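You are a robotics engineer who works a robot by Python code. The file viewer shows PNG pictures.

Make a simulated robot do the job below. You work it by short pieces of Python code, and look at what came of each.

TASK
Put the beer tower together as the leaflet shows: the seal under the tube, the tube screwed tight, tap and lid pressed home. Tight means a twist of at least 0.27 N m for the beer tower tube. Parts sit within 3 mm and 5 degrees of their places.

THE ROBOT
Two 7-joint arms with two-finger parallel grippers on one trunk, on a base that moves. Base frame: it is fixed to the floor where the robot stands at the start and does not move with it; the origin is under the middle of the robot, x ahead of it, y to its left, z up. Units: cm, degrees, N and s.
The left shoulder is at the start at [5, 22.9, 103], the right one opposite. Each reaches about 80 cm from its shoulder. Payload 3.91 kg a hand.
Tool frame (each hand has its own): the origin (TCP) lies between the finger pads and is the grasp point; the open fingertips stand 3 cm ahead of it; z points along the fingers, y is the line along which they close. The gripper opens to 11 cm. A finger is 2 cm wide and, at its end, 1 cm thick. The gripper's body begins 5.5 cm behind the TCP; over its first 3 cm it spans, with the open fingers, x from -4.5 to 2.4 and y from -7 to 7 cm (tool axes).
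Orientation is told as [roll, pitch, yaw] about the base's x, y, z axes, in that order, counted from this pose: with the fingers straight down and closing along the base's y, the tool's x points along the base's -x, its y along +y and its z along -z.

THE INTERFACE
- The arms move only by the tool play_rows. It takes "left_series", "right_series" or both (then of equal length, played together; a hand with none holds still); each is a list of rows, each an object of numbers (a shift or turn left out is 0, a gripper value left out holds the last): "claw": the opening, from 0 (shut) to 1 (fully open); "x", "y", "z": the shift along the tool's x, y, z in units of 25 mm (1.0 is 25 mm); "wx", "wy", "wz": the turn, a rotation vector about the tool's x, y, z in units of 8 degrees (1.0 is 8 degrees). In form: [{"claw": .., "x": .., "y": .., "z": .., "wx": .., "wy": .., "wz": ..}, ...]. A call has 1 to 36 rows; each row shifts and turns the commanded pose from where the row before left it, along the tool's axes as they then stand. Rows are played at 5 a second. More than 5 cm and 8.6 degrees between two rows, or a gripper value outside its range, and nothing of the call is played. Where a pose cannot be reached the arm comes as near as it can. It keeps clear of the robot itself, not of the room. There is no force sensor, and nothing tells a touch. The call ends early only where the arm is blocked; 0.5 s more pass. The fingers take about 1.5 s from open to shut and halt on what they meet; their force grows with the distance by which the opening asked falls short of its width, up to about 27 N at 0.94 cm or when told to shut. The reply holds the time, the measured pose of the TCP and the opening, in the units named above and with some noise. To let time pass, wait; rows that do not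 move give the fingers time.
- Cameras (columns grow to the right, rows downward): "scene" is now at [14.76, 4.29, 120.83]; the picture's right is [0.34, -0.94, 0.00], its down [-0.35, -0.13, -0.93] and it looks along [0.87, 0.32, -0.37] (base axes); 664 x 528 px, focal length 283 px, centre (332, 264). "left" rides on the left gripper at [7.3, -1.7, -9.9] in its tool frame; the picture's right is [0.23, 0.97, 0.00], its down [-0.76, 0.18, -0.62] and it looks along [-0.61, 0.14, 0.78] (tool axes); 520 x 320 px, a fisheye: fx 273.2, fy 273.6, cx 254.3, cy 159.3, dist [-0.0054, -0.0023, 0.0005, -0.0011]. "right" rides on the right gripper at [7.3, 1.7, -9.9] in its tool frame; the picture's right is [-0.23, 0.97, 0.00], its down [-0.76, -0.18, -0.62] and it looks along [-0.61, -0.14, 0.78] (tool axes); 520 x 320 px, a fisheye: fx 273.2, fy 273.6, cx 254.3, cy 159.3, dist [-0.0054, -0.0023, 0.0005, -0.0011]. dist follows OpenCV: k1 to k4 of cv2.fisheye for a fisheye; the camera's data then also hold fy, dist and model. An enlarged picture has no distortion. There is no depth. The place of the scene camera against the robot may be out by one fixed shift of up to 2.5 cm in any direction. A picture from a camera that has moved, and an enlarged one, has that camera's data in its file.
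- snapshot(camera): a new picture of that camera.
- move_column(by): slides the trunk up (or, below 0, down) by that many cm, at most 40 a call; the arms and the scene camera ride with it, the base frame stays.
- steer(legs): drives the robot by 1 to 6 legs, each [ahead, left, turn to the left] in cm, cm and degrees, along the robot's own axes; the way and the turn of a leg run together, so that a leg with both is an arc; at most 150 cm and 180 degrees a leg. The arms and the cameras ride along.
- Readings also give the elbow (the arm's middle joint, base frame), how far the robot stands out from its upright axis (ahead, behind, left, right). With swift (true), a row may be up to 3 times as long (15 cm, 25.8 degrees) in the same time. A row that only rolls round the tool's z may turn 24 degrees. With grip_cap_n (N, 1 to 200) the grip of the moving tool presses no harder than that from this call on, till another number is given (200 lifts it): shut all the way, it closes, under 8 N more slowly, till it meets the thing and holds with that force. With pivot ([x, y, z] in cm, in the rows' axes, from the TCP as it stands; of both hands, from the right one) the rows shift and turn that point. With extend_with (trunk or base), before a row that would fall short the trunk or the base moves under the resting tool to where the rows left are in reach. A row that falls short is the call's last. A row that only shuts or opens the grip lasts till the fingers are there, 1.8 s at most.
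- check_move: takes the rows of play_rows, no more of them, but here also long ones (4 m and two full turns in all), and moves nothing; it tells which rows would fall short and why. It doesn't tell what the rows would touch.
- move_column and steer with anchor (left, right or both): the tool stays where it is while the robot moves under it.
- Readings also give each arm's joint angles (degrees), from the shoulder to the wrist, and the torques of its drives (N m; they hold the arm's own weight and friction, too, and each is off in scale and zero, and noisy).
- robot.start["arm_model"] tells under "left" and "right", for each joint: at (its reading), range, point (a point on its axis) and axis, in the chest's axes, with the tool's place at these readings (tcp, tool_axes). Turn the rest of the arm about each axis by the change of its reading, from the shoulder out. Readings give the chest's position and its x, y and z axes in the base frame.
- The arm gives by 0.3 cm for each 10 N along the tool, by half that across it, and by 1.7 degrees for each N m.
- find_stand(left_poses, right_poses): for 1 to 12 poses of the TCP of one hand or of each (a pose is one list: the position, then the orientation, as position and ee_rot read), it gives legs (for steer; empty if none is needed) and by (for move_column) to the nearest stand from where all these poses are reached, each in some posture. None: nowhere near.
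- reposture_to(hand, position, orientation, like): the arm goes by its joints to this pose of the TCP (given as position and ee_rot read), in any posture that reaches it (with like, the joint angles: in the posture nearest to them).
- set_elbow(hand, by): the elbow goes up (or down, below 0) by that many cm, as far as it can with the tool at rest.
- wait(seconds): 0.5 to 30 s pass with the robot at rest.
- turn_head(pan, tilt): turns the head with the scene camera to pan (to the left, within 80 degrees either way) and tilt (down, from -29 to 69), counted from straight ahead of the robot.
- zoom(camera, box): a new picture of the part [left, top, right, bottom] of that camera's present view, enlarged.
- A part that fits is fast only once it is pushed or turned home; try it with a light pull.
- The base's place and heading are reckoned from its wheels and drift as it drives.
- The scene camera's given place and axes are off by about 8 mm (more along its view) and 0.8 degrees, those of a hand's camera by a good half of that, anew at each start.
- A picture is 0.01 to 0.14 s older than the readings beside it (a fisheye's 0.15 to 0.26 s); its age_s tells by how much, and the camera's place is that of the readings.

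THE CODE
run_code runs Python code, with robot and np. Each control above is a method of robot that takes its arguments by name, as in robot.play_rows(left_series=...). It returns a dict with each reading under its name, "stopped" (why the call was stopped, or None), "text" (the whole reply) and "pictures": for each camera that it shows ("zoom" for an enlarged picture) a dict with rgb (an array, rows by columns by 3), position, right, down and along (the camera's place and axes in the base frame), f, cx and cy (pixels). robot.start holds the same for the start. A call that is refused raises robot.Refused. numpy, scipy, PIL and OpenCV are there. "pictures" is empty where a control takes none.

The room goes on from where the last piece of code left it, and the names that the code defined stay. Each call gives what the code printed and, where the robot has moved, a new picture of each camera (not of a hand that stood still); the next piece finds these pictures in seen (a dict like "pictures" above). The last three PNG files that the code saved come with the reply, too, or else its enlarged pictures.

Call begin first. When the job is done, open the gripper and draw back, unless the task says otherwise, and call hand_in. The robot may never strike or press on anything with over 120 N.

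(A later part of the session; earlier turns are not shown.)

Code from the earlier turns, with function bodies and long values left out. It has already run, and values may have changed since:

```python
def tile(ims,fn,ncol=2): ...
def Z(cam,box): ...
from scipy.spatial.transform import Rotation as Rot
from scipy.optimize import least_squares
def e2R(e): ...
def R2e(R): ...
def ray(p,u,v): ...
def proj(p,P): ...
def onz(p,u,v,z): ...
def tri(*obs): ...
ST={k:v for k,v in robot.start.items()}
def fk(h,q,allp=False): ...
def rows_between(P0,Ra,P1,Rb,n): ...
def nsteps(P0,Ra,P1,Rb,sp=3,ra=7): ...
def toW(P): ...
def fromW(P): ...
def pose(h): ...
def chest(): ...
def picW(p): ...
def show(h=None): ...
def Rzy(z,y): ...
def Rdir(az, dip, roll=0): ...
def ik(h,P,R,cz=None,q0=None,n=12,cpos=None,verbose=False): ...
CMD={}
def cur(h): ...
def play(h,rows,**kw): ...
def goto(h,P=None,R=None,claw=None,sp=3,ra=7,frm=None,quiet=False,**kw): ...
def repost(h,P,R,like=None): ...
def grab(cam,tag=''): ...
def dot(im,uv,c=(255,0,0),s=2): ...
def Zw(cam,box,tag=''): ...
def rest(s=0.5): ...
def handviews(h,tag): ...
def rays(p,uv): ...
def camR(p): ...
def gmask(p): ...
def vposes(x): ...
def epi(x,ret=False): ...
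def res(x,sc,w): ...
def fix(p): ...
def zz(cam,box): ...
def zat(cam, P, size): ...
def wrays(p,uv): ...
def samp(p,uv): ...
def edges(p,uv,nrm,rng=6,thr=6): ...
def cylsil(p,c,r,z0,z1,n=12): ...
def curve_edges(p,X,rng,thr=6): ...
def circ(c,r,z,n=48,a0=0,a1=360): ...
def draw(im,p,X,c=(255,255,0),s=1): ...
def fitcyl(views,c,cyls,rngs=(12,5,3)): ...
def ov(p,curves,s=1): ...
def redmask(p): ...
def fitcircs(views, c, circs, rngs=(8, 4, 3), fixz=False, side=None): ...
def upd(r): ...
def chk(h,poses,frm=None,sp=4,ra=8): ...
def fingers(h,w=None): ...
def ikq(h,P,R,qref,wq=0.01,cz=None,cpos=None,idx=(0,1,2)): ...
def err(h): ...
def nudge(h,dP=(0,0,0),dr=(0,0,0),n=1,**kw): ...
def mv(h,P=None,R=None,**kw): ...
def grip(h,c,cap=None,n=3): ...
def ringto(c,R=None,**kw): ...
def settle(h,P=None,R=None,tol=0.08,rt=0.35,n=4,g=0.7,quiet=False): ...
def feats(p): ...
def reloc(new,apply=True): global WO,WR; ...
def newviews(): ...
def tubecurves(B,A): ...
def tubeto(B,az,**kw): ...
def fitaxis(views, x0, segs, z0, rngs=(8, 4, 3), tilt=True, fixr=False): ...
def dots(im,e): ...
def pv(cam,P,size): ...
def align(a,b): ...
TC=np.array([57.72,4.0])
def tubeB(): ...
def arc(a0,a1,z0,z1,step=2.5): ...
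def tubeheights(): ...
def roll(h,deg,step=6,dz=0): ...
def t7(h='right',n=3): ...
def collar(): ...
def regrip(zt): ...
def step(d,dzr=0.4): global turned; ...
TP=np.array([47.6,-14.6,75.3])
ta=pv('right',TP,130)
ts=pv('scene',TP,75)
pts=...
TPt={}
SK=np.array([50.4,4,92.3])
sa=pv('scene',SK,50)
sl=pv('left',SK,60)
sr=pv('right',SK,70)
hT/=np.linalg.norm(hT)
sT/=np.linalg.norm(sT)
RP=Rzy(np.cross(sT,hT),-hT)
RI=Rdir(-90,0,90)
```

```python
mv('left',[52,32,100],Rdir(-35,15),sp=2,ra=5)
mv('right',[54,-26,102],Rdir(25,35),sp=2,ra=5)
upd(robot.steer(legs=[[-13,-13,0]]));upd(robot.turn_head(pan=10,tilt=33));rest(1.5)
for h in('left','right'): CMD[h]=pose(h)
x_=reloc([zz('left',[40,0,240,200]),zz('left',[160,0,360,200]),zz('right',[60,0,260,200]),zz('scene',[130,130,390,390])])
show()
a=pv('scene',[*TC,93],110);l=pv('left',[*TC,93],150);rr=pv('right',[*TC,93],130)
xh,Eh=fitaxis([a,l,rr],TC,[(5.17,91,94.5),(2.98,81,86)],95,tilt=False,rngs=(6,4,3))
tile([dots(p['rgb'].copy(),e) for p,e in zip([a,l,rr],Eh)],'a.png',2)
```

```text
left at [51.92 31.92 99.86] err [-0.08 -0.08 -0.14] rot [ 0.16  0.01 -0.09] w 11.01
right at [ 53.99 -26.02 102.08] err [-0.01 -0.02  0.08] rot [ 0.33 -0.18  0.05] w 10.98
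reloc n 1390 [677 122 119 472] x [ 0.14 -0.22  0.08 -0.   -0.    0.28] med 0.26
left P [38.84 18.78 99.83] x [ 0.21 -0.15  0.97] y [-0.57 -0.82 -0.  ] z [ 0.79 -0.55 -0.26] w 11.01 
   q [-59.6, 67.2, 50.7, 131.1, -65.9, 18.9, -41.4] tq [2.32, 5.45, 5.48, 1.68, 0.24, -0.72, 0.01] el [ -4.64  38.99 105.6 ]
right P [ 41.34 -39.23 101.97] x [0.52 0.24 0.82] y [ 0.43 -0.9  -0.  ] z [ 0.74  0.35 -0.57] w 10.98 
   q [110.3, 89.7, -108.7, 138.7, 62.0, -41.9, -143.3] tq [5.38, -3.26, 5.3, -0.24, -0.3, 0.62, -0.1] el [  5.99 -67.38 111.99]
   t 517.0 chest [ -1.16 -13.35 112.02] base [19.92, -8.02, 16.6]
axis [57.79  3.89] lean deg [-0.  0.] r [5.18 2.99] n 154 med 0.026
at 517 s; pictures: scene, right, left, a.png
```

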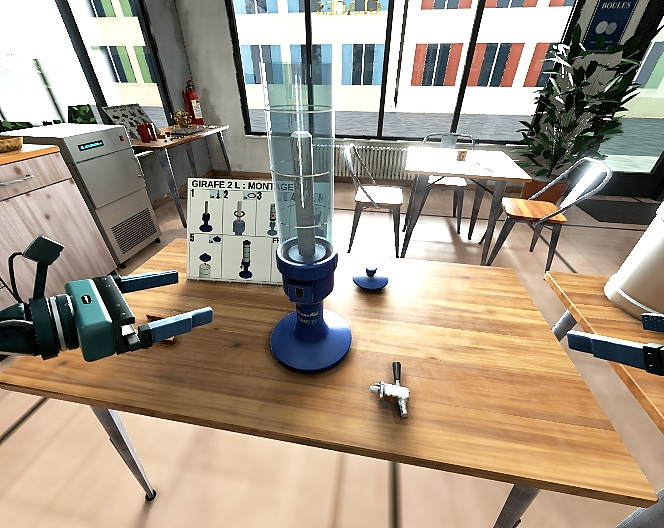

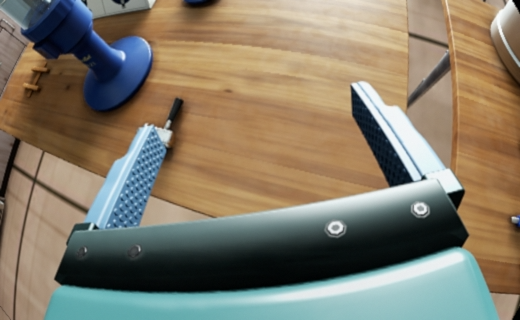

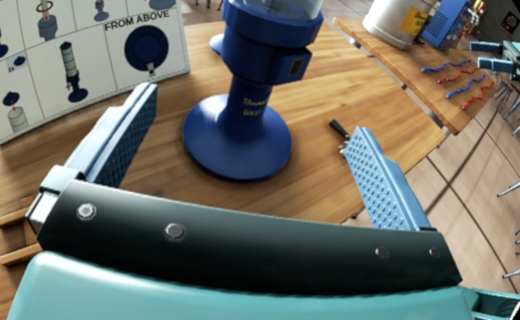

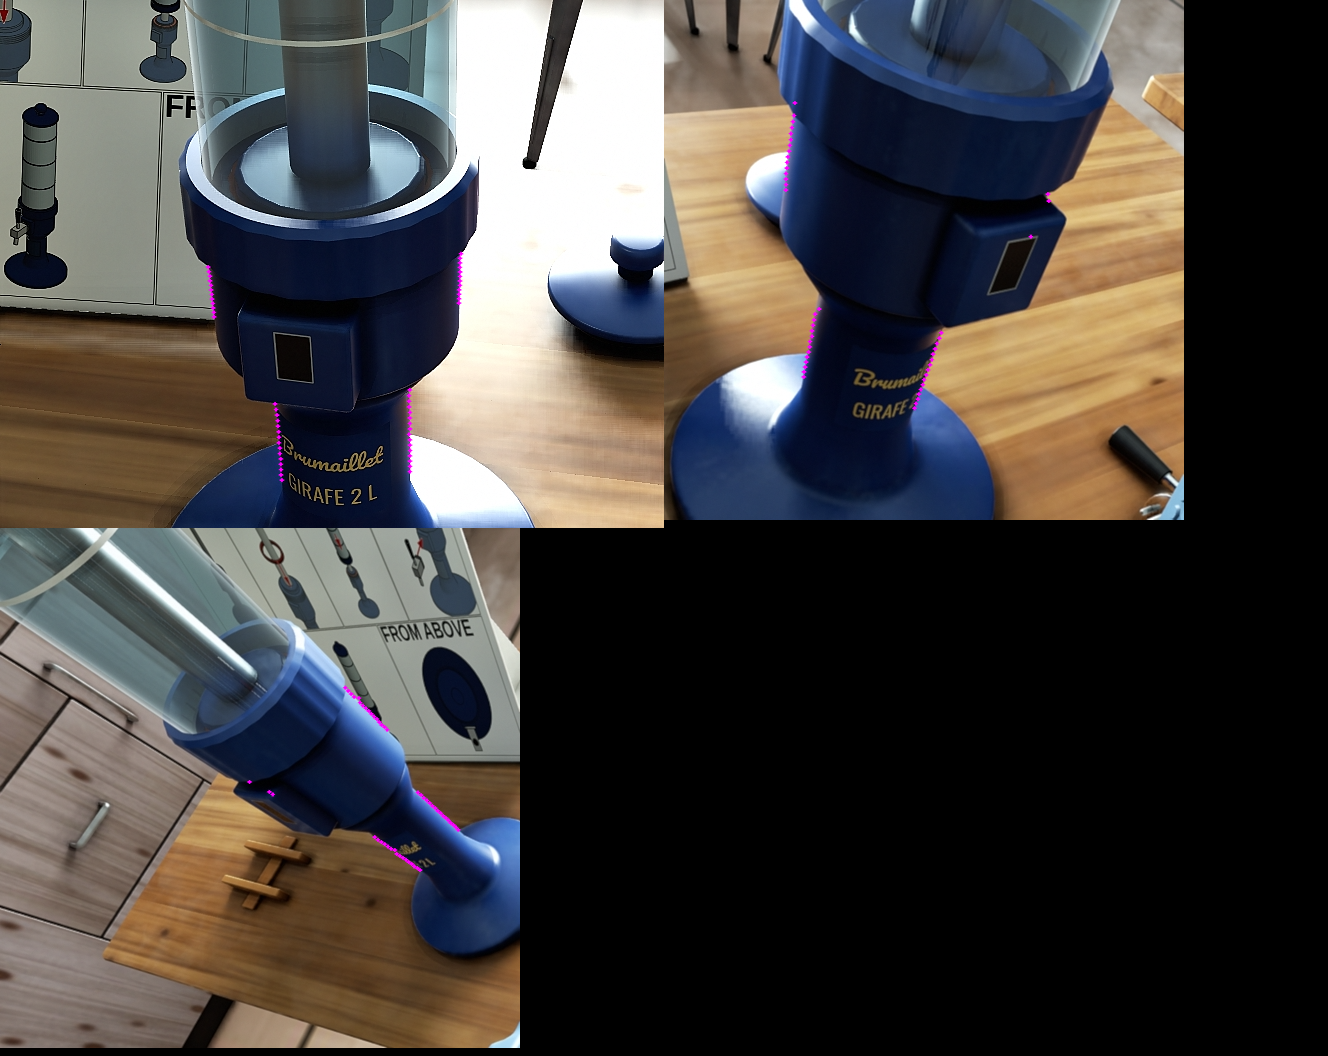

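```python
TC=np.array([57.78,3.92])
r=mv('left',[43,11,92],Rdir(-35,3),sp=1.5,ra=4)
r=mv('right',[44,-13,90],Rdir(50,5),sp=2,ra=4);rest(1);show()
sa=pv('scene',SK,44);sl=pv('left',SK,70);sr=pv('right',SK,60)
tile([sa['rgb'],sl['rgb'],sr['rgb']],'a.png',2)
```

```text
left at [43.02 11.05 91.92] err [ 0.02  0.05 -0.08] rot [ 0.19 -0.15  0.1 ] w 11.01
right at [ 43.99 -13.12  89.99] err [-0.01 -0.12 -0.01] rot [ 0.11 -0.03  0.1 ] w 10.98
left P [43.01 11.03 91.93] x [ 0.04 -0.03  1.  ] y [-0.57 -0.82 -0.  ] z [ 0.82 -0.57 -0.05] w 11.01 
   q [-17.1, 54.1, -3.8, 122.7, -70.7, 7.9, -60.7] tq [4.08, 7.78, 4.74, 4.25, 0.13, -0.49, -0.02] el [-0.01 34.21 93.84]
right P [ 44.   -13.13  89.99] x [0.06 0.06 1.  ] y [ 0.77 -0.64 -0.  ] z [ 0.64  0.76 -0.09] w 10.98 
   q [55.3, 42.5, -91.5, 116.0, -44.1, -27.5, -76.6] tq [9.85, 0.97, 5.54, 3.18, -0.41, -0.21, -0.1] el [ 23.61 -55.81  98.26]
   t 524.0 chest [ -1.16 -13.24 112.09] base [19.92, -8.02, 16.6]
at 524 s; pictures: scene, right, left, a.png
```

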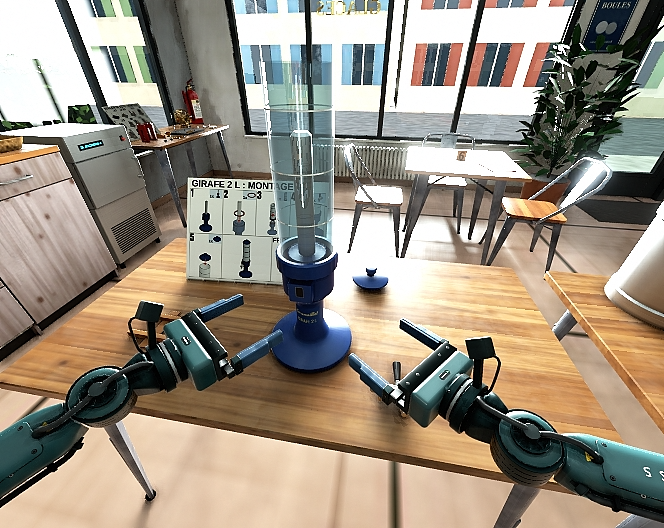

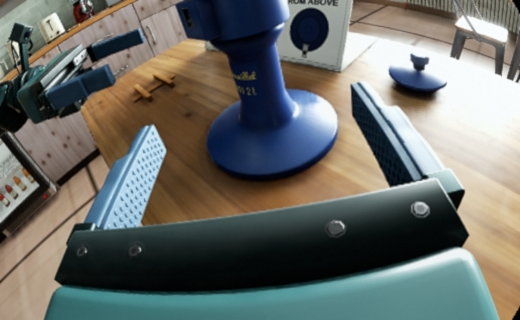

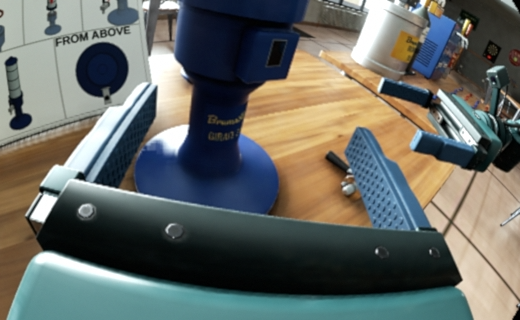

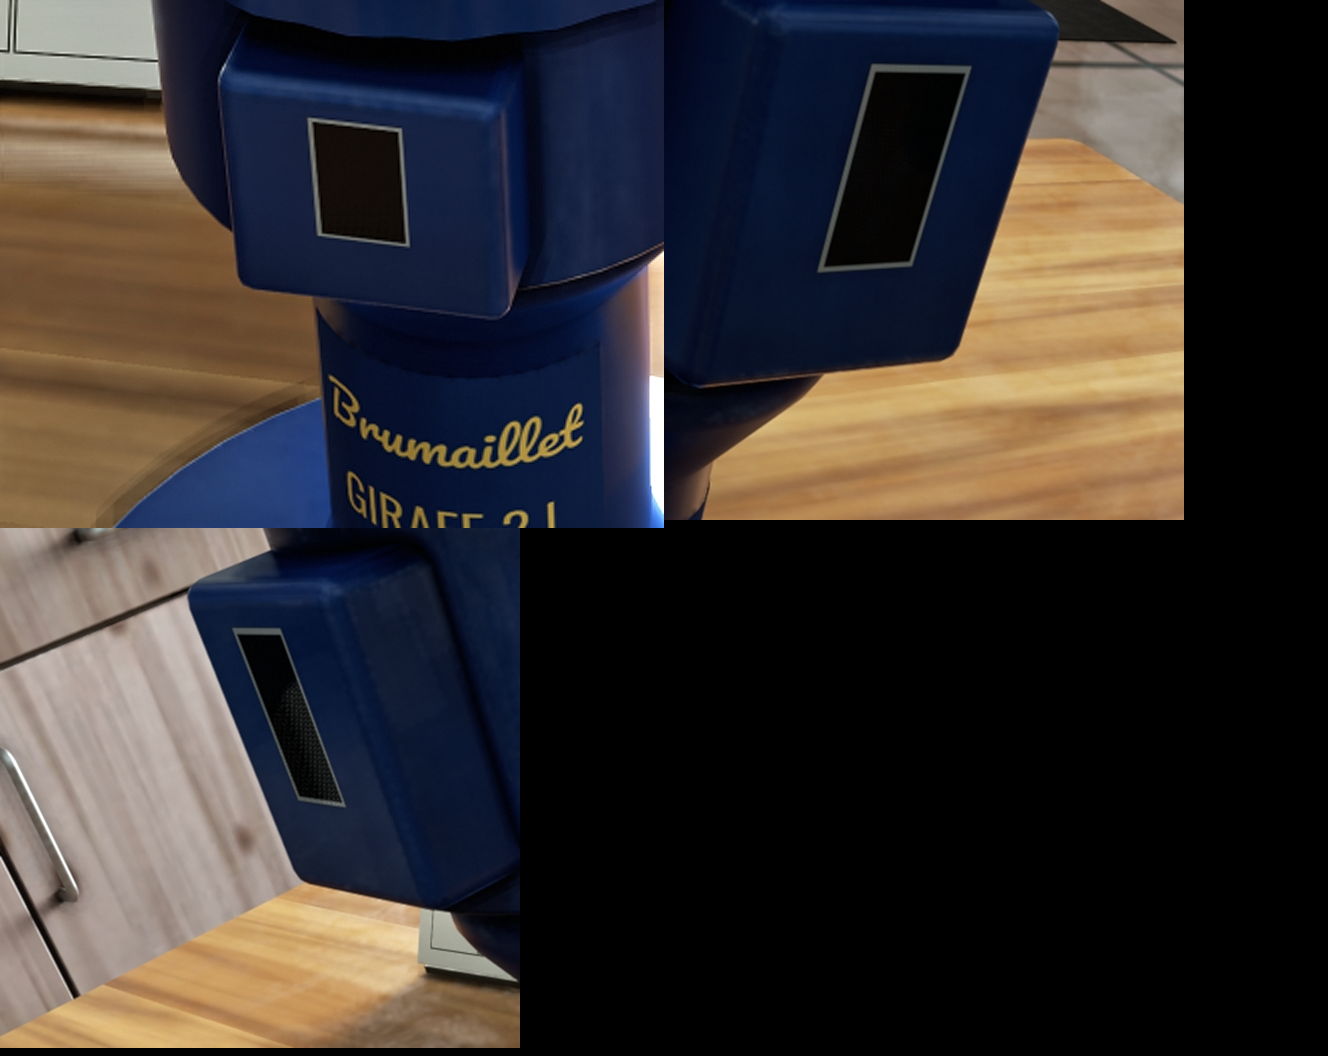

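```python
def rectpts(x):
    n=np.array([np.cos(np.radians(x[3])),np.sin(np.radians(x[3])),0]);l=np.array([-n[1],n[0],0]);u=np.array([0,0,1.])
    return np.array([x[:3]+a*l*x[4]/2+b*u*x[5]/2 for a,b in((1,1),(-1,1),(-1,-1),(1,-1))])
def fitrect(obs,x0):
    f=lambda x:np.concatenate([(proj(p,rectpts(x))-np.array(uv)).ravel() for p,uv in obs])
    s=least_squares(f,x0);print('rect',s.x,'rms px',np.sqrt(np.mean(s.fun**2)).round(1));return s.x
obs=[(sa,[(308,118),(402,127),(409,247),(317,235)]),(sl,[(207,65),(307,66),(249,266),(154,272)]),(sr,[(233,101),(280,101),(346,279),(299,271)])]
xr=fitrect(obs,[50.4,4,92.5,0,1.5,2.3])
for o in([obs[0],obs[1]],[obs[1],obs[2]],[obs[0],obs[2]]): fitrect(o,xr)
print('from axis',TC-xr[:2],np.degrees(np.arctan2(*(TC-xr[:2])[::-1])))
print(tri((sa,226,76),(sl,112,12),(sr,190,72)),tri((sa,243,283),(sl,40,385)),tri((sa,507,316),(sl,291,357),(sr,432,378)))
```

```text
rect [51.18  3.93 93.2   0.31  1.44  2.28] rms px 6.9
rect [51.39  3.82 93.09  0.73  1.46  2.3 ] rms px 0.9
rect [51.1   4.09 93.21  0.48  1.43  2.27] rms px 0.8
rect [51.    3.72 93.33  0.15  1.44  2.26] rms px 4.1
from axis [ 6.6  -0.01] -0.12564078370589846
(array([51.32,  5.91, 94.75]), [0.18618846065642614, 0.09003338609000952, 0.1739387659284697]) (array([51.39,  5.84, 90.69]), [0.06078020478670549, 0.06078020478670679]) (array([51.31,  1.79, 90.76]), [0.22193566127194186, 0.14578723187225695, 0.18704163327077702])
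at 524 s; pictures: none, as the robot has not moved
```

```python
r=mv('right',[46,-33,86],Rdir(65,12),sp=2,ra=4)
r=mv('left',[36,22,100],Rdir(-20,25),sp=2,ra=4);show('left')
Pt=np.array([32,8,98.]);Rt=Rdir(-60,55,35)
q=ikq('left',Pt,Rt,[45,20,-50,100,80,-85,110],wq=.003)
try: repost('left',Pt,Rt,like=q)
except robot.Refused as e: print(e)
PP0=np.array([46.2,-13.8,77])
chk('left',[(PP0+[-4,0,12],RP),(PP0,RP),(PP0+[-6,0,14],RP),([38,6,93],RI),([48.5,6.3,92.8],RI)])
```

```text
right at [ 45.86 -33.06  85.93] err [-0.14 -0.06 -0.07] rot [ 0.15  0.09 -0.31] w 10.98
left at [ 36.18  21.77 100.14] err [ 0.18 -0.23  0.14] rot [-0.04  0.01  0.51] w 11.01
left P [ 36.18  21.77 100.14] x [ 0.4  -0.14  0.91] y [-0.33 -0.94  0.  ] z [ 0.85 -0.3  -0.42] w 11.01 
   q [-67.5, 61.1, 64.7, 140.4, 72.0, -29.9, -172.2] tq [1.23, 4.64, 4.74, 0.94, -0.15, 1.06, 0.04] el [ -8.31  37.58 105.84]
   t 529.6 chest [ -1.2  -13.38 111.91] base [19.92, -8.02, 16.6]
  ik err 0.00 [  18.   34.    9.  141.   78. -115.  136.] elbow [14. 27. 88.]
left P [31.86  8.03 98.01] x [-0.16 -0.87  0.47] y [-0.94 -0.   -0.33] z [ 0.29 -0.5  -0.82] w 11.01 
   q [14.8, 71.2, -4.3, 141.2, 90.6, -76.4, 139.1] tq [5.13, 8.38, 4.43, 0.62, 0.04, 0.59, 0.02] el [  8.45  38.88 102.76]
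   t 536.0 chest [ -1.14 -13.26 112.24] base [19.92, -8.02, 16.6]
every row is in reach
at 536 s; pictures: scene, right, left
```

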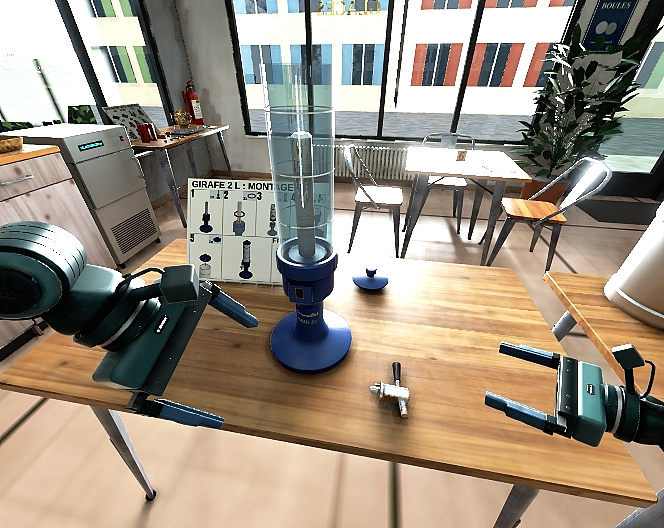

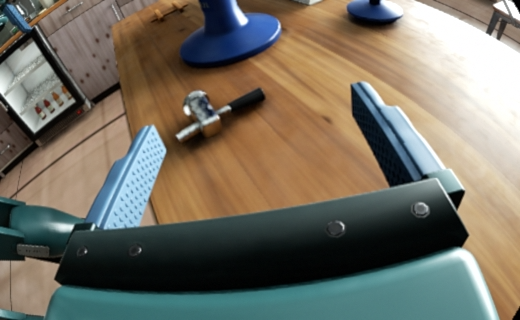

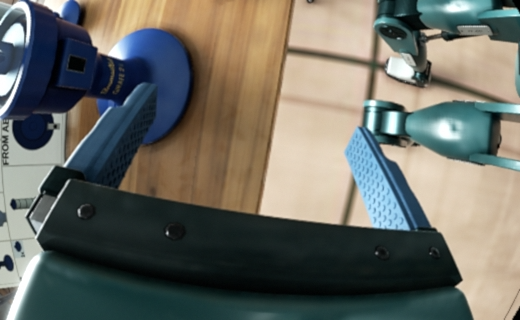

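```python
def clear(h):
    c,cR=chest();P,Rt,pts=fk(h,ST[h+'_joint angles'],True);pts=pts@cR.T+c
    seg=np.r_[np.linspace(pts[3],pts[5],12),np.linspace(pts[5],cR@P+c,8)]
    d=np.linalg.norm(seg[:,:2]-TC,axis=1);print('  arm-to-axis min %.1f at'%d.min(),seg[d.argmin()])
r=mv('left',[37,-10,92],RP,claw=0.45,sp=2,ra=4);clear('left');show('left')
r=mv('left',PP0-RP[:,2]*7,RP,sp=1.5);settle('left',n=1);clear('left');show('left')
TP=np.array([46.8,-15,75.5])
tl=pv('left',TP,150);tr=pv('right',TP,110);ts=pv('scene',TP,60)
tile([tl['rgb'],tr['rgb'],ts['rgb']],'a.png',2)
```

```text
left at [ 36.86 -10.09  91.85] err [-0.14 -0.09 -0.15] rot [ 0.35 -0.13 -0.01] w 4.96
  arm-to-axis min 22.1 at [ 36.16  -0.55 115.81]
left P [ 36.86 -10.09  91.85] x [ 0.01 -0.99 -0.16] y [-1.   -0.02  0.1 ] z [-0.1   0.16 -0.98] w 4.96 
   q [110.1, 11.9, -115.2, 101.6, 111.1, -76.4, 171.4] tq [12.1, 1.41, 5.05, -2.01, 0.09, -0.24, 0.06] el [ 33.07  14.09 121.92]
   t 541.3 chest [ -1.14 -13.24 112.26] base [19.91, -8.02, 16.6]
left at [ 46.74 -14.84  84.  ] err [-0.17  0.01  0.12] rot [0.05 0.07 0.12] w 4.96
left settled 1 [ 46.87 -14.81  83.94] err [-0.04  0.05  0.06] rot [ 0.15  0.07 -0.08] w 4.96
  arm-to-axis min 18.7 at [ 41.12  -4.47 108.64]
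left P [ 46.87 -14.81  83.94] x [ 0.01 -0.99 -0.15] y [-0.99 -0.02  0.1 ] z [-0.1   0.15 -0.98] w 4.96 
   q [94.3, -2.5, -117.1, 65.6, 107.5, -77.7, 154.3] tq [14.45, 0.62, 4.78, -1.62, 0.06, -0.13, 0.0] el [ 34.8    6.5  113.57]
   t 546.0 chest [ -1.13 -13.26 112.25] base [19.92, -8.02, 16.6]
at 546 s; pictures: scene, left, a.png
```

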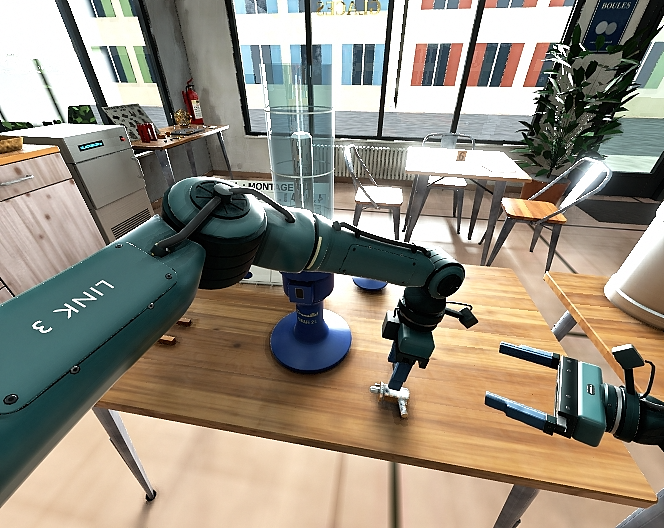

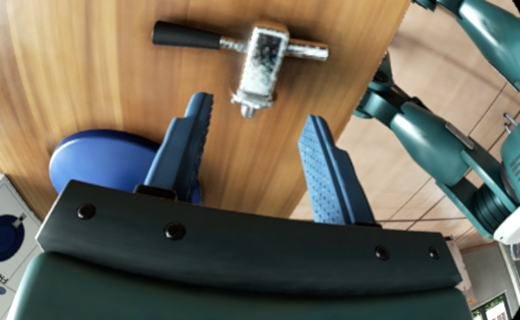

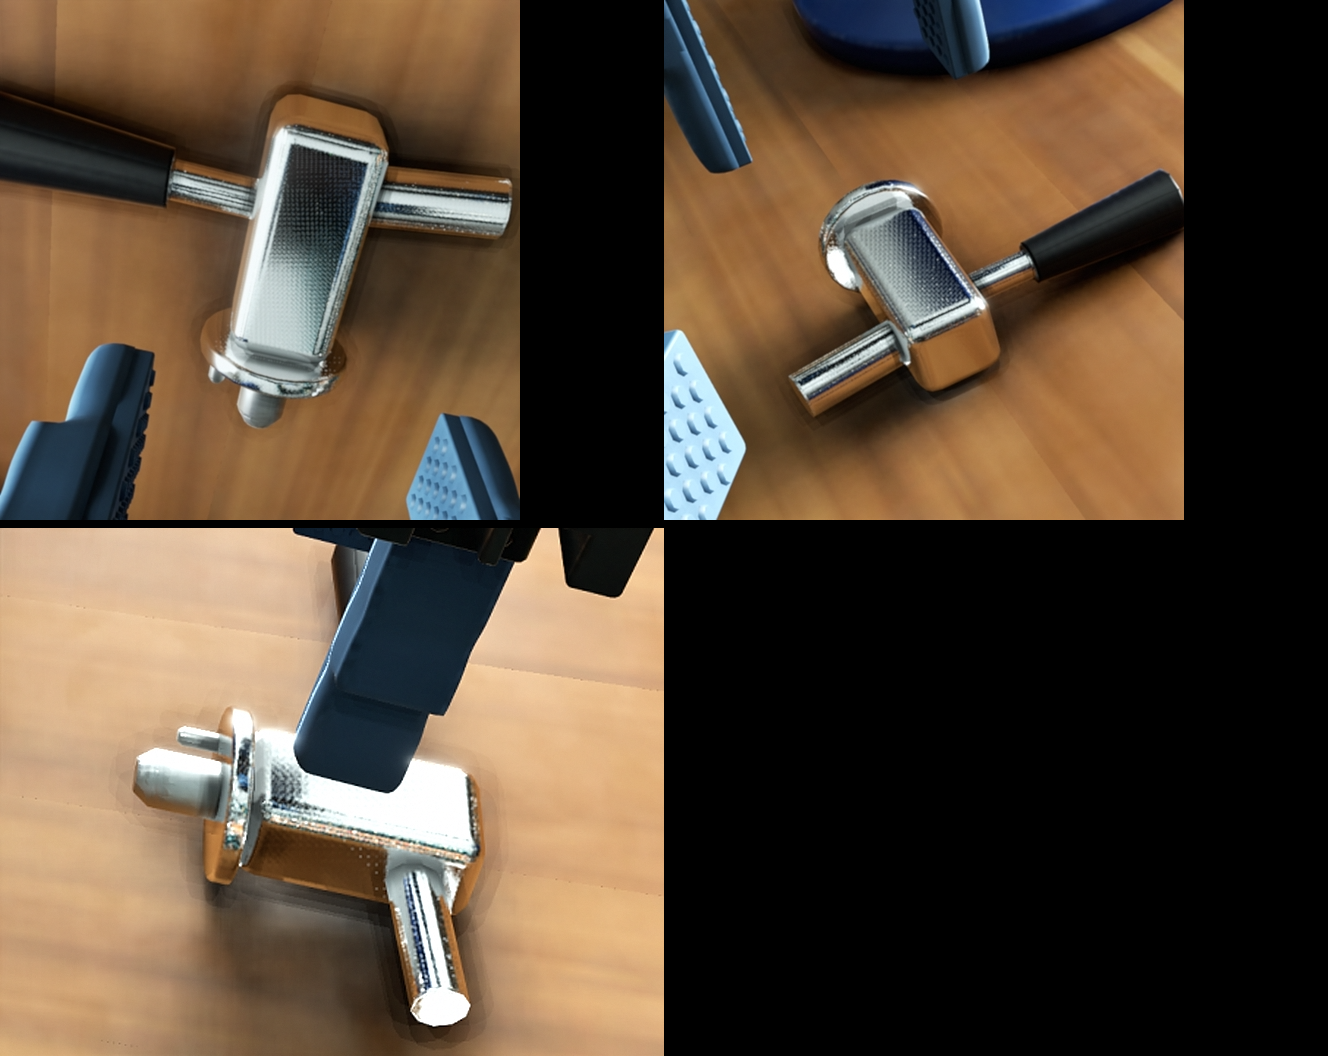

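```python
# tap frame: columns s,h,w ; origin flange front centre
DIM=dict(Ls=1.7,Lk=0.9,hk=1.24,sh=-3.65,hb=3.0,ht=7.6,ss=-4.4,hs=4.1)
def tapP(d): return dict(stem=[d['Ls'],0,0],key=[d['Lk'],d['hk'],0],hbase=[d['sh'],d['hb'],0],handle=[d['sh'],d['ht'],0],spout=[d['ss'],-d['hs'],0])
def fittap(obs,O0,Rt0,freedim=False):
    ks=[k for k in DIM if k!='Ls']
    def un(x):
        d=dict(DIM)
        if freedim: d.update(zip(ks,x[6:]))
        return O0+x[:3],Rot.from_rotvec(np.radians(x[3:6])).as_matrix()@Rt0,d
    def f(x):
        O,R,d=un(x);T=tapP(d);out=[]
        for p,k,uv in obs:
            X=O+R@np.array(T[k]);o,dd=ray(p,*uv);out+=list(np.cross(X-o,dd))
        return np.array(out)
    s=least_squares(f,np.r_[np.zeros(6),[DIM[k] for k in ks] if freedim else []]);O,R,d=un(s.x)
    print('tap O',O,'s',R[:,0],'h',R[:,1],'rms',np.sqrt(np.mean(s.fun**2)).round(3),{k:round(v,2) for k,v in d.items()});return O,R,d
BD=dict(s0=-0.4,s1=-5.5,h=1.2,w=1.3,rf=1.75)
def tapwire(O,R,d=None):
    d=d or DIM;t=np.linspace(0,2*np.pi,33);c,s_=np.cos(t),np.sin(t);L=[]
    for s0,h0,r in((0,0,BD['rf']),(-.4,0,BD['rf']),(0,0,.6),(d['Ls']-.3,0,.6),(d['Ls'],0,.35),(d['Lk'],d['hk'],.2)): L.append(np.c_[np.full(33,s0),h0+r*c,r*s_])
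    for s0,h0,r in((d['sh'],d['hb'],.55),(d['sh'],d['ht'],.85),(d['ss'],-d['hs'],.6)): L.append(np.c_[s0+r*c,np.full(33,h0),r*s_])
    for w in(-BD['w'],BD['w']): L.append(np.array([[BD['s0'],BD['h'],w],[BD['s1'],BD['h'],w],[BD['s1'],-BD['h'],w],[BD['s0'],-BD['h'],w],[BD['s0'],BD['h'],w]]))
    return [O+x@R.T for x in L]
obs=[(ta,'stem',(153,311)),(tl,'stem',(251,418)),(ts,'stem',(137,247)),(ta,'key',(177,277)),(tl,'key',(215,377)),(ts,'key',(180,207)),
(ta,'hbase',(297,223)),(tl,'hbase',(170,178)),(tr,'hbase',(366,261)),(ta,'handle',(293,96)),(tr,'handle',(511,191)),
(ta,'spout',(330,417)),(tl,'spout',(506,208)),(tr,'spout',(139,394)),(ts,'spout',(440,479))]
Rt0=np.stack([-RP[:,0],-RP[:,1],RP[:,2]],1)
OT,RTp,d_=fittap(obs,np.array([46.1,-12.1,75.8]),Rt0,True);DIM.update(d_)
W_=tapwire(OT,RTp)
tile([ov(p,W_) for p in(tl,tr,ts,ta)],'a.png',2)
```

```text
tap O [ 46.13 -12.29  75.95] s [-0.03  0.99  0.1 ] h [ 0.99  0.04 -0.11] rms 0.081 {'Ls': 1.7, 'Lk': np.float64(0.75), 'hk': np.float64(1.17), 'sh': np.float64(-3.66), 'hb': np.float64(2.85), 'ht': np.float64(7.51), 'ss': np.float64(-4.57), 'hs': np.float64(4.19)}
at 546 s; pictures: a.png
```

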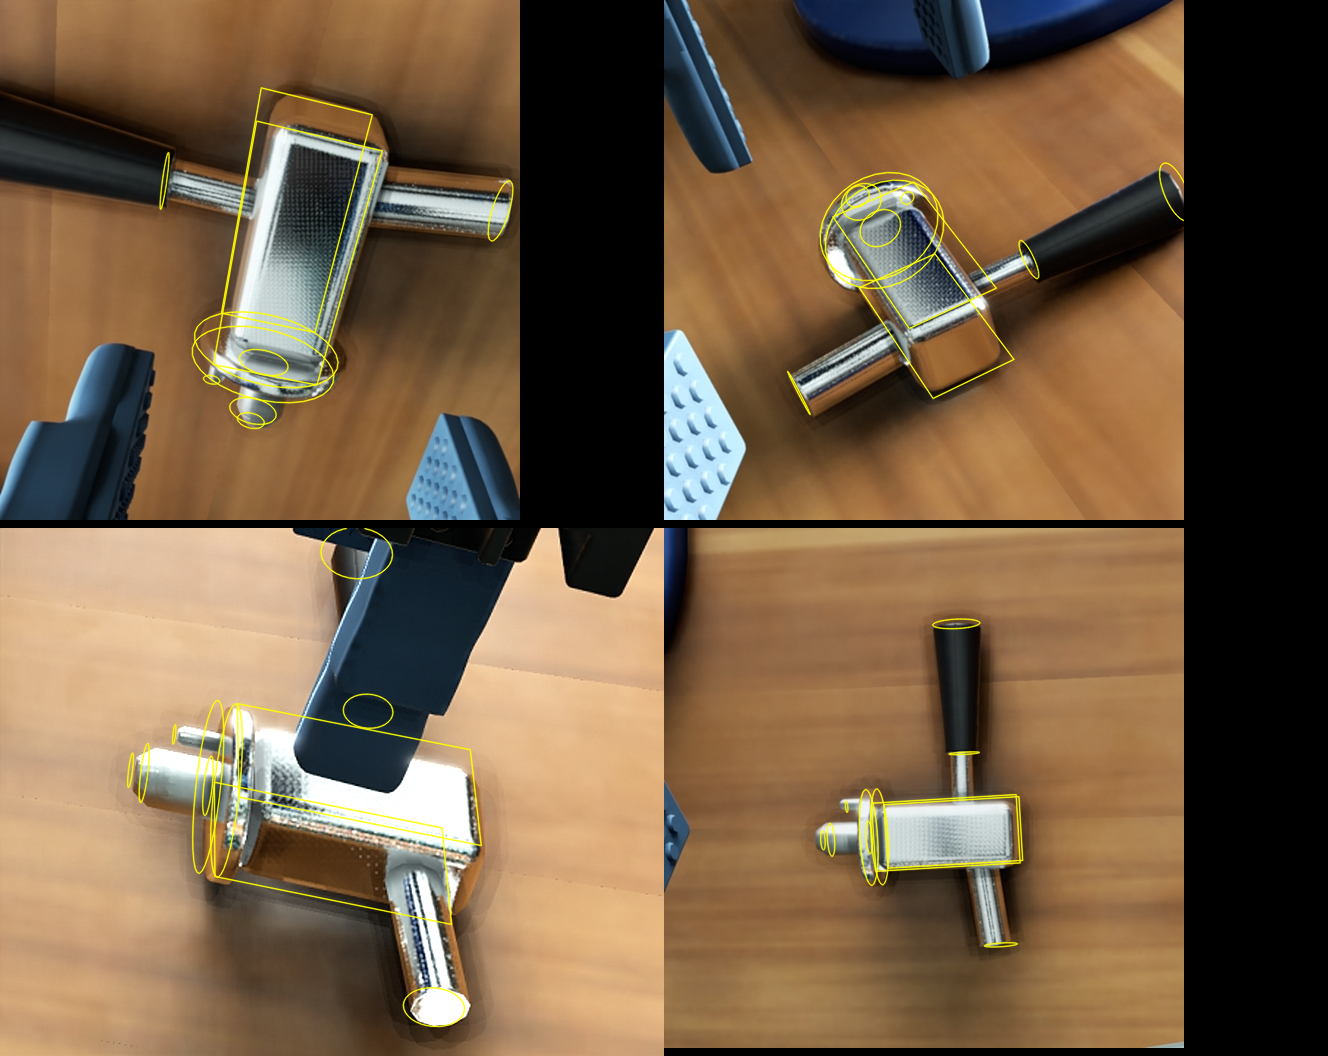

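```python
BD.update(h=1.12,s0=-0.55)
sT=np.array([-0.012,0.99,0.125]);hT=np.array([0.99,0.025,-0.105]);RP=Rzy(np.cross(sT,hT),-hT)
Gc=OT+RTp[:,0]*-1.82+np.array([-0.04,0,-0.03]);PP=Gc-RP[:,2]*2.1;print(Gc,PP)
mv('left',PP-RP[:,2]*3.2,RP,claw=0.33,sp=1);settle('left',n=3,g=0.5)
tl=pv('left',TP,130);tr=pv('right',TP,110)
im1=[ov(p,fingers('left')) for p in(tl,tr)]
mv('left',PP,RP,sp=0.4);settle('left',n=3,g=0.5);show('left')
tl=pv('left',TP,150);tr=pv('right',TP,110);ts=pv('scene',TP,60)
tile(im1[:1]+[ov(p,fingers('left')) for p in(tl,tr,ts)],'a.png',2)
```

```text
[ 46.15 -14.1   75.74] [ 46.38 -14.36  77.81]
left at [ 46.67 -14.75  80.99] err [-0.05  0.01  0.02] rot [ 0.21 -0.1   0.31] w 3.54
left settled 3 [ 46.73 -14.76  81.02] err [ 0.   -0.01  0.05] rot [ 0.21 -0.29  0.29] w 3.54
left at [ 46.48 -14.41  77.73] err [ 0.1  -0.05 -0.08] rot [ 0.21 -0.2   0.2 ] w 3.54
left settled 3 [ 46.22 -14.45  77.72] err [-0.16 -0.09 -0.09] rot [ 0.11 -0.2   0.3 ] w 3.54
left P [ 46.22 -14.45  77.72] x [ 0.02 -0.99 -0.13] y [-0.99 -0.03  0.1 ] z [-0.1   0.12 -0.99] w 3.54 
   q [88.5, -2.8, -120.3, 63.5, 105.3, -71.6, 153.9] tq [14.47, 0.09, 4.62, -1.35, 0.05, -0.11, 0.0] el [ 34.62   6.45 110.13]
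   t 557.9 chest [ -1.29 -13.3  111.77] base [19.92, -8.02, 16.6]
at 558 s; pictures: scene, left, a.png
```

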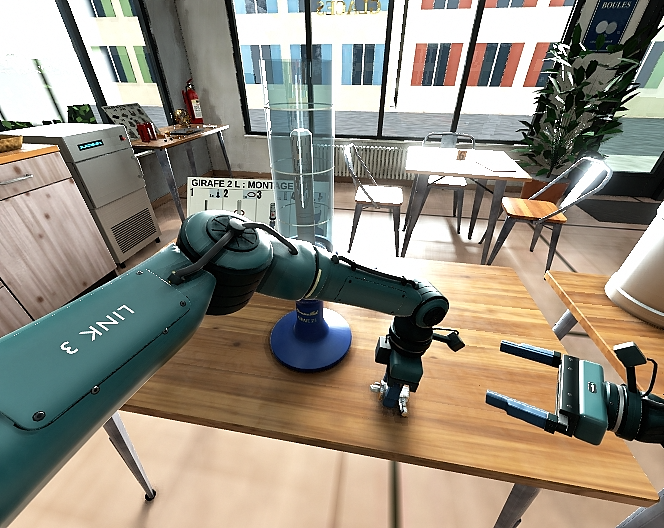

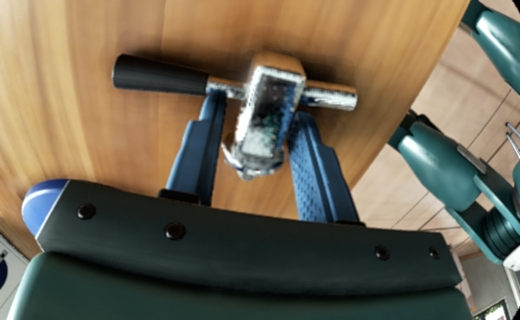

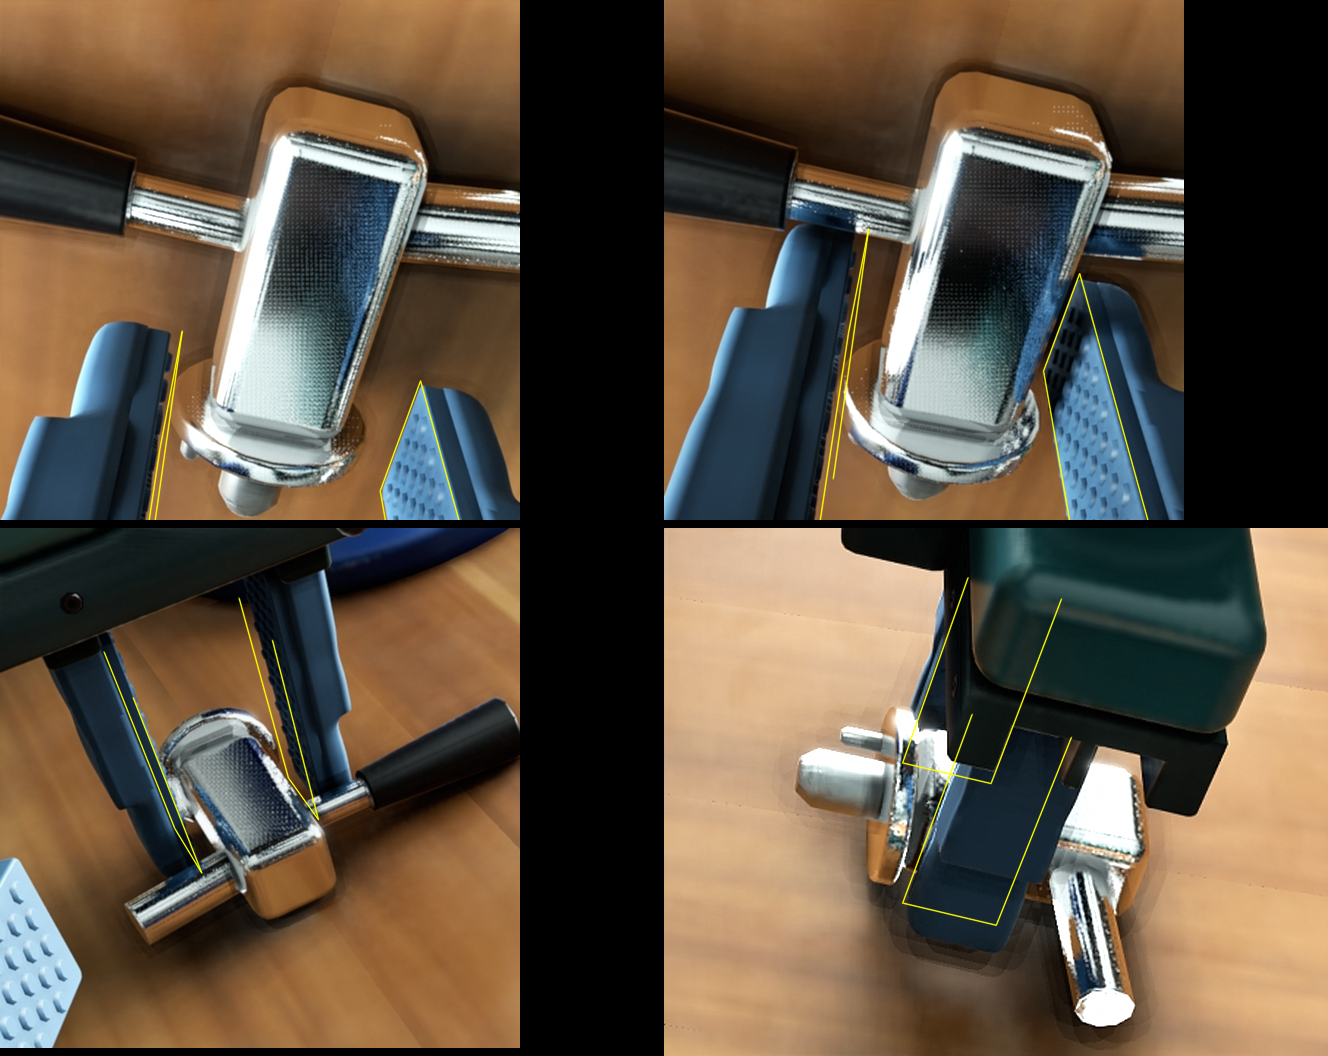

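```python
grip('left',0,cap=6);grip('left',0,cap=200);rest()
P,R=pose('left');TO=R.T@(OT-P);TR=R.T@RTp
mv('left',PP+[0,0,2],sp=0.5);mv('left',PP+[-1,0,7],sp=1);rest(1);show('left')
def tapnow():
    P,R=pose('left');return P+R@TO,R@TR
O,R=tapnow();c=O-R[:,0]*2.5
tl=pv('left',c,260);tr=pv('right',c,160);ts=pv('scene',c,80)
tile([ov(p,tapwire(O,R)) for p in(tl,tr,ts)],'a.png',2)
```

```text
left width 2.38
left width 2.31
left at [ 46.53 -14.32  79.86] err [0.15 0.04 0.05] rot [-0.39 -0.2  -0.2 ] w 2.31
left at [ 45.6  -14.43  84.61] err [ 0.22 -0.07 -0.2 ] rot [-0.39 -0.2  -0.2 ] w 2.31
left P [ 45.6  -14.44  84.57] x [ 0.01 -0.99 -0.12] y [-0.99 -0.02  0.1 ] z [-0.1   0.12 -0.99] w 2.31 
   q [95.8, 0.8, -116.6, 72.2, 107.6, -75.6, 156.8] tq [15.09, 1.0, 5.45, -1.28, 0.11, -0.21, 0.0] el [ 34.75   8.2  114.73]
   t 565.0 chest [ -1.23 -13.33 112.5 ] base [19.92, -8.02, 16.6]
at 565 s; pictures: scene, left, a.png
```

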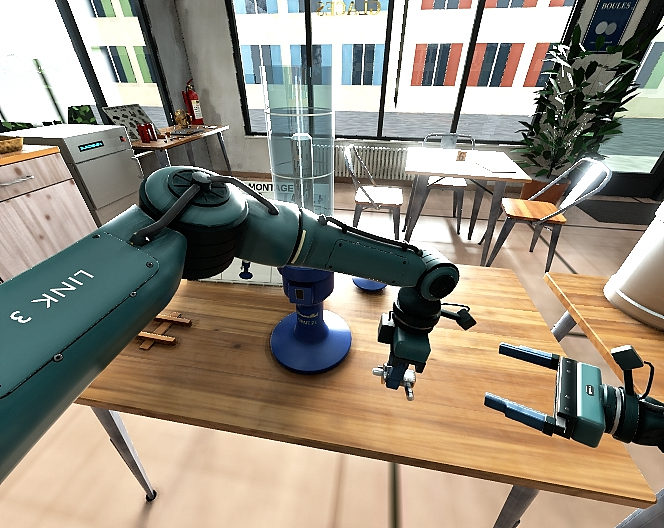

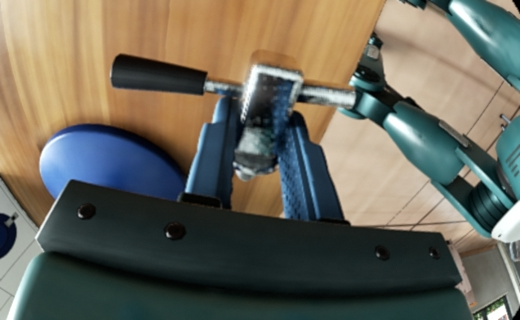

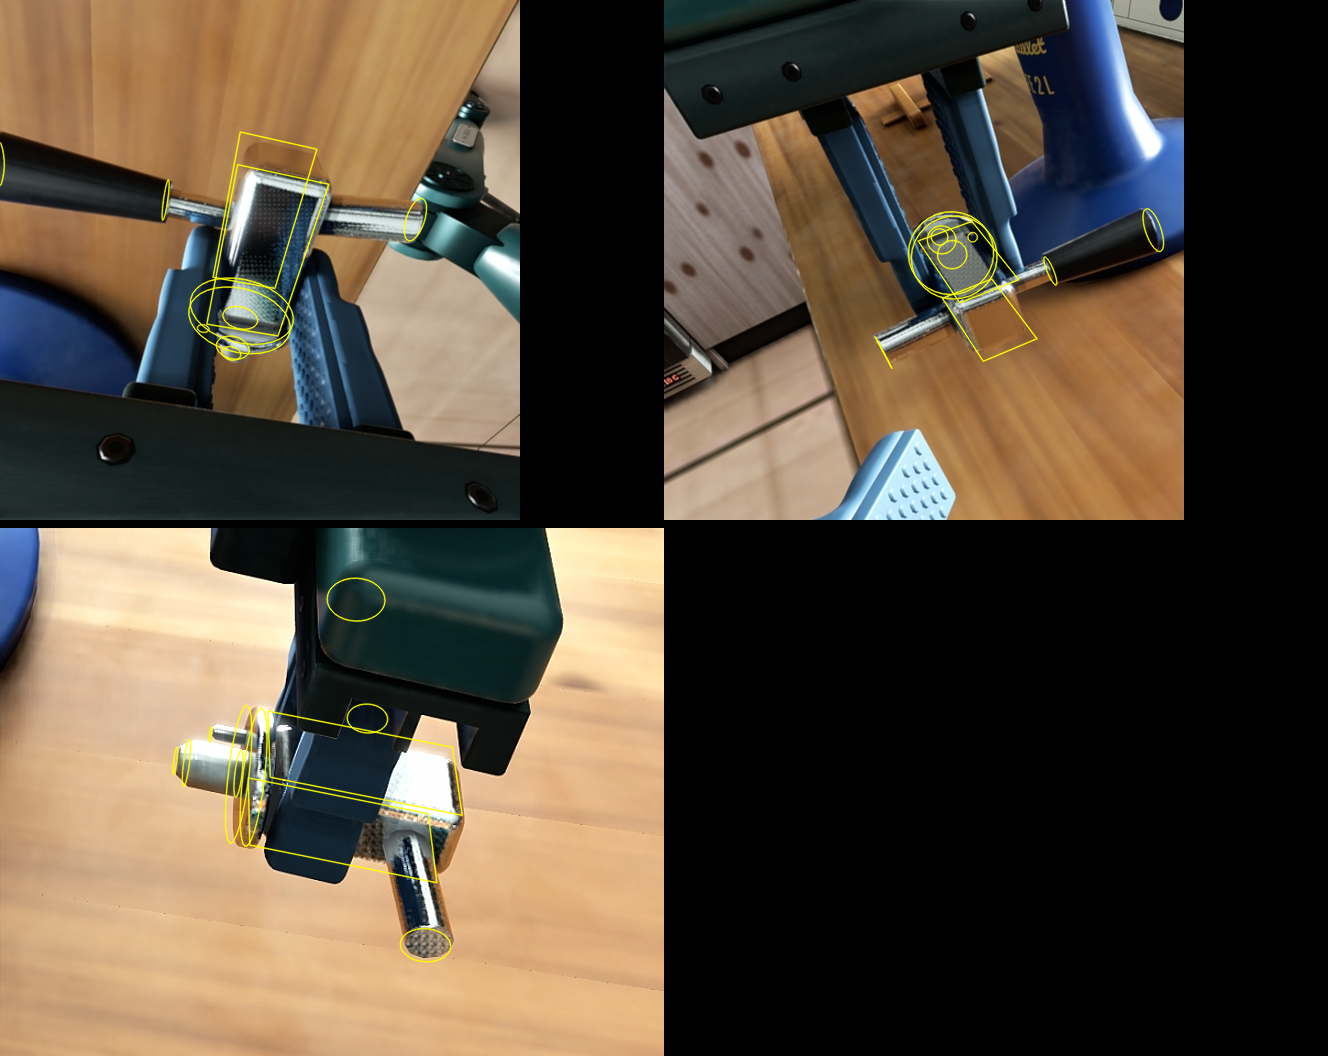

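```python
def slerp(Ra,Rb,t): return Ra@Rot.from_rotvec(t*Rot.from_matrix(Ra.T@Rb).as_rotvec()).as_matrix()
RI=Rdir(-89.7,0,90)
way=[([42,-11,90],slerp(RP,RI,.2)),([39,-4,93],slerp(RP,RI,.55)),([39,6.1,92.8],RI)]
chk('left',way+[([48.5,6.1,92.8],RI)])
for P_,R_ in way:
    r=mv('left',P_,R_,sp=1.5,ra=4);clear('left');print(ST['left_joint angles'])
    if r['extra']: break
rest(1);show('left')
```

```text
every row is in reach
left at [ 42.05 -10.79  89.91] err [ 0.05  0.21 -0.09] rot [-0.18  0.12 -0.05] w 2.31
  arm-to-axis min 20.7 at [ 37.6   -0.7  111.65]
[107.2, 21.0, -116.1, 106.1, 93.9, -56.9, 159.2]
left at [39.07 -3.98 92.96] err [ 0.07  0.02 -0.04] rot [ 0.05 -0.25  0.22] w 2.31
  arm-to-axis min 20.4 at [39.07 -4.08 92.92]
[107.1, 56.7, -123.7, 129.3, 71.7, -21.6, 130.5]
left at [38.83  6.14 92.69] err [-0.17  0.04 -0.11] rot [-0.3 -0.2  0. ] w 2.31
  arm-to-axis min 18.9 at [38.98  6.11 92.64]
[32.1, 65.3, -52.8, 98.0, 163.8, -62.8, -15.9]
left P [38.83  6.11 92.69] x [-1.   -0.01 -0.  ] y [ 0.   -0.01 -1.  ] z [ 0.01 -1.    0.01] w 2.31 
   q [32.1, 65.3, -52.8, 98.0, 163.7, -62.6, -15.9] tq [8.38, 7.99, 6.11, 2.45, 1.13, -0.33, 0.03] el [ 12.44  37.2  100.71]
   t 574.1 chest [ -1.15 -13.32 112.1 ] base [19.92, -8.02, 16.6]
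at 574 s; pictures: scene, left
```

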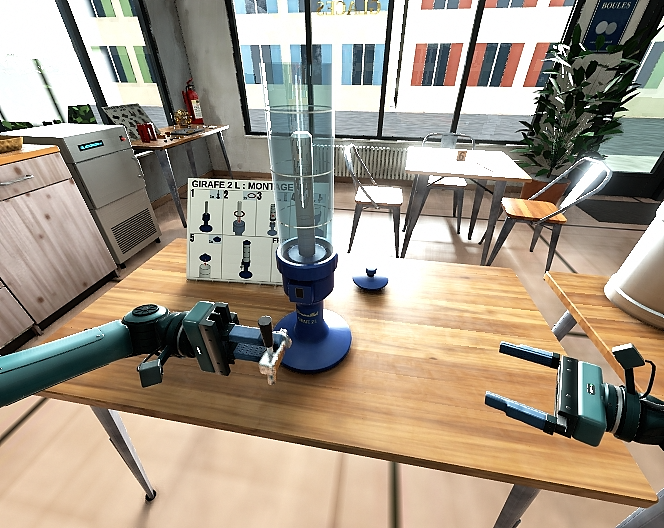

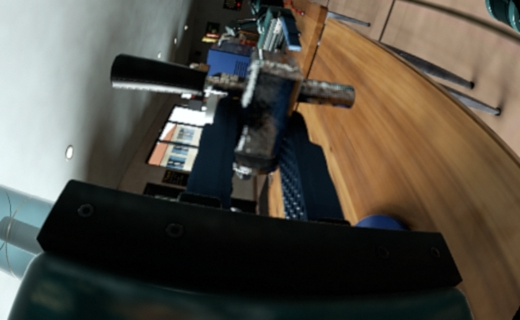

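```python
upd(robot.set_elbow(hand='left',by=-9));rest();show('left');print(*err('left'))
# tap frame in the tool: h is exactly -y
s_=TR[:,0].copy();print('s in tool',s_,'h',TR[:,1],'O',TO)
mv('left',[44,6.1,92.8],RI,sp=1);
mv('right',[46,-16,90],Rdir(85,-12),sp=1.5,ra=4);rest(1);show()
O,R=tapnow();c=O+np.array([0.5,0,1])
tl=pv('left',c,150);tr=pv('right',c,150);ts=pv('scene',c,75)
W_=tapwire(O,R)+[rectpts(np.array([51.25,3.92,93.2,.3,1.44,2.28]))[[0,1,2,3,0]]]
tile([ov(p,W_) for p in(tl,tr,ts)],'a.png',2)
```

```text
left P [38.83  6.11 92.68] x [-1. -0. -0.] y [ 0. -0. -1.] z [ 0. -1.  0.] w 2.31 
   q [11.3, 48.9, -17.1, 98.0, 139.0, -72.5, 3.5] tq [8.17, 8.01, 4.86, 4.02, 1.34, 0.14, 0.0] el [ 9.66 32.6  92.33]
   t 575.9 chest [ -1.15 -13.32 112.07] base [19.92, -8.02, 16.6]
[-0.17  0.01 -0.12] [-0.2 -0.2 -0.1]
s in tool [-1.    0.02  0.02] h [-0.02 -1.    0.01] O [-1.88  0.02  2.19]
left at [44.03  6.05 92.73] err [ 0.03 -0.05 -0.07] rot [-0.2 -0.1 -0.2] w 2.31
right at [ 45.96 -16.1   90.03] err [-0.04 -0.1   0.03] rot [ 0.3  -0.05 -0.2 ] w 10.98
left P [44.04  6.05 92.77] x [-1. -0. -0.] y [ 0. -0. -1.] z [ 0. -1.  0.] w 2.31 
   q [22.5, 43.3, -21.3, 86.3, 136.1, -77.0, 4.7] tq [9.54, 6.85, 4.92, 4.08, 1.31, 0.13, 0.04] el [14.5  30.25 91.52]
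right P [ 45.99 -16.12  90.05] x [-0.02 -0.21  0.98] y [ 1.   -0.09  0.  ] z [0.09 0.97 0.21] w 10.98 
   q [24.6, 23.8, -34.7, 83.2, -44.0, 57.2, -95.7] tq [10.24, 1.45, 3.4, 4.86, 0.95, 0.1, -0.1] el [ 17.22 -48.17  86.67]
   t 581.0 chest [ -1.15 -13.32 112.07] base [19.92, -8.02, 16.6]
at 581 s; pictures: scene, right, left, a.png
```

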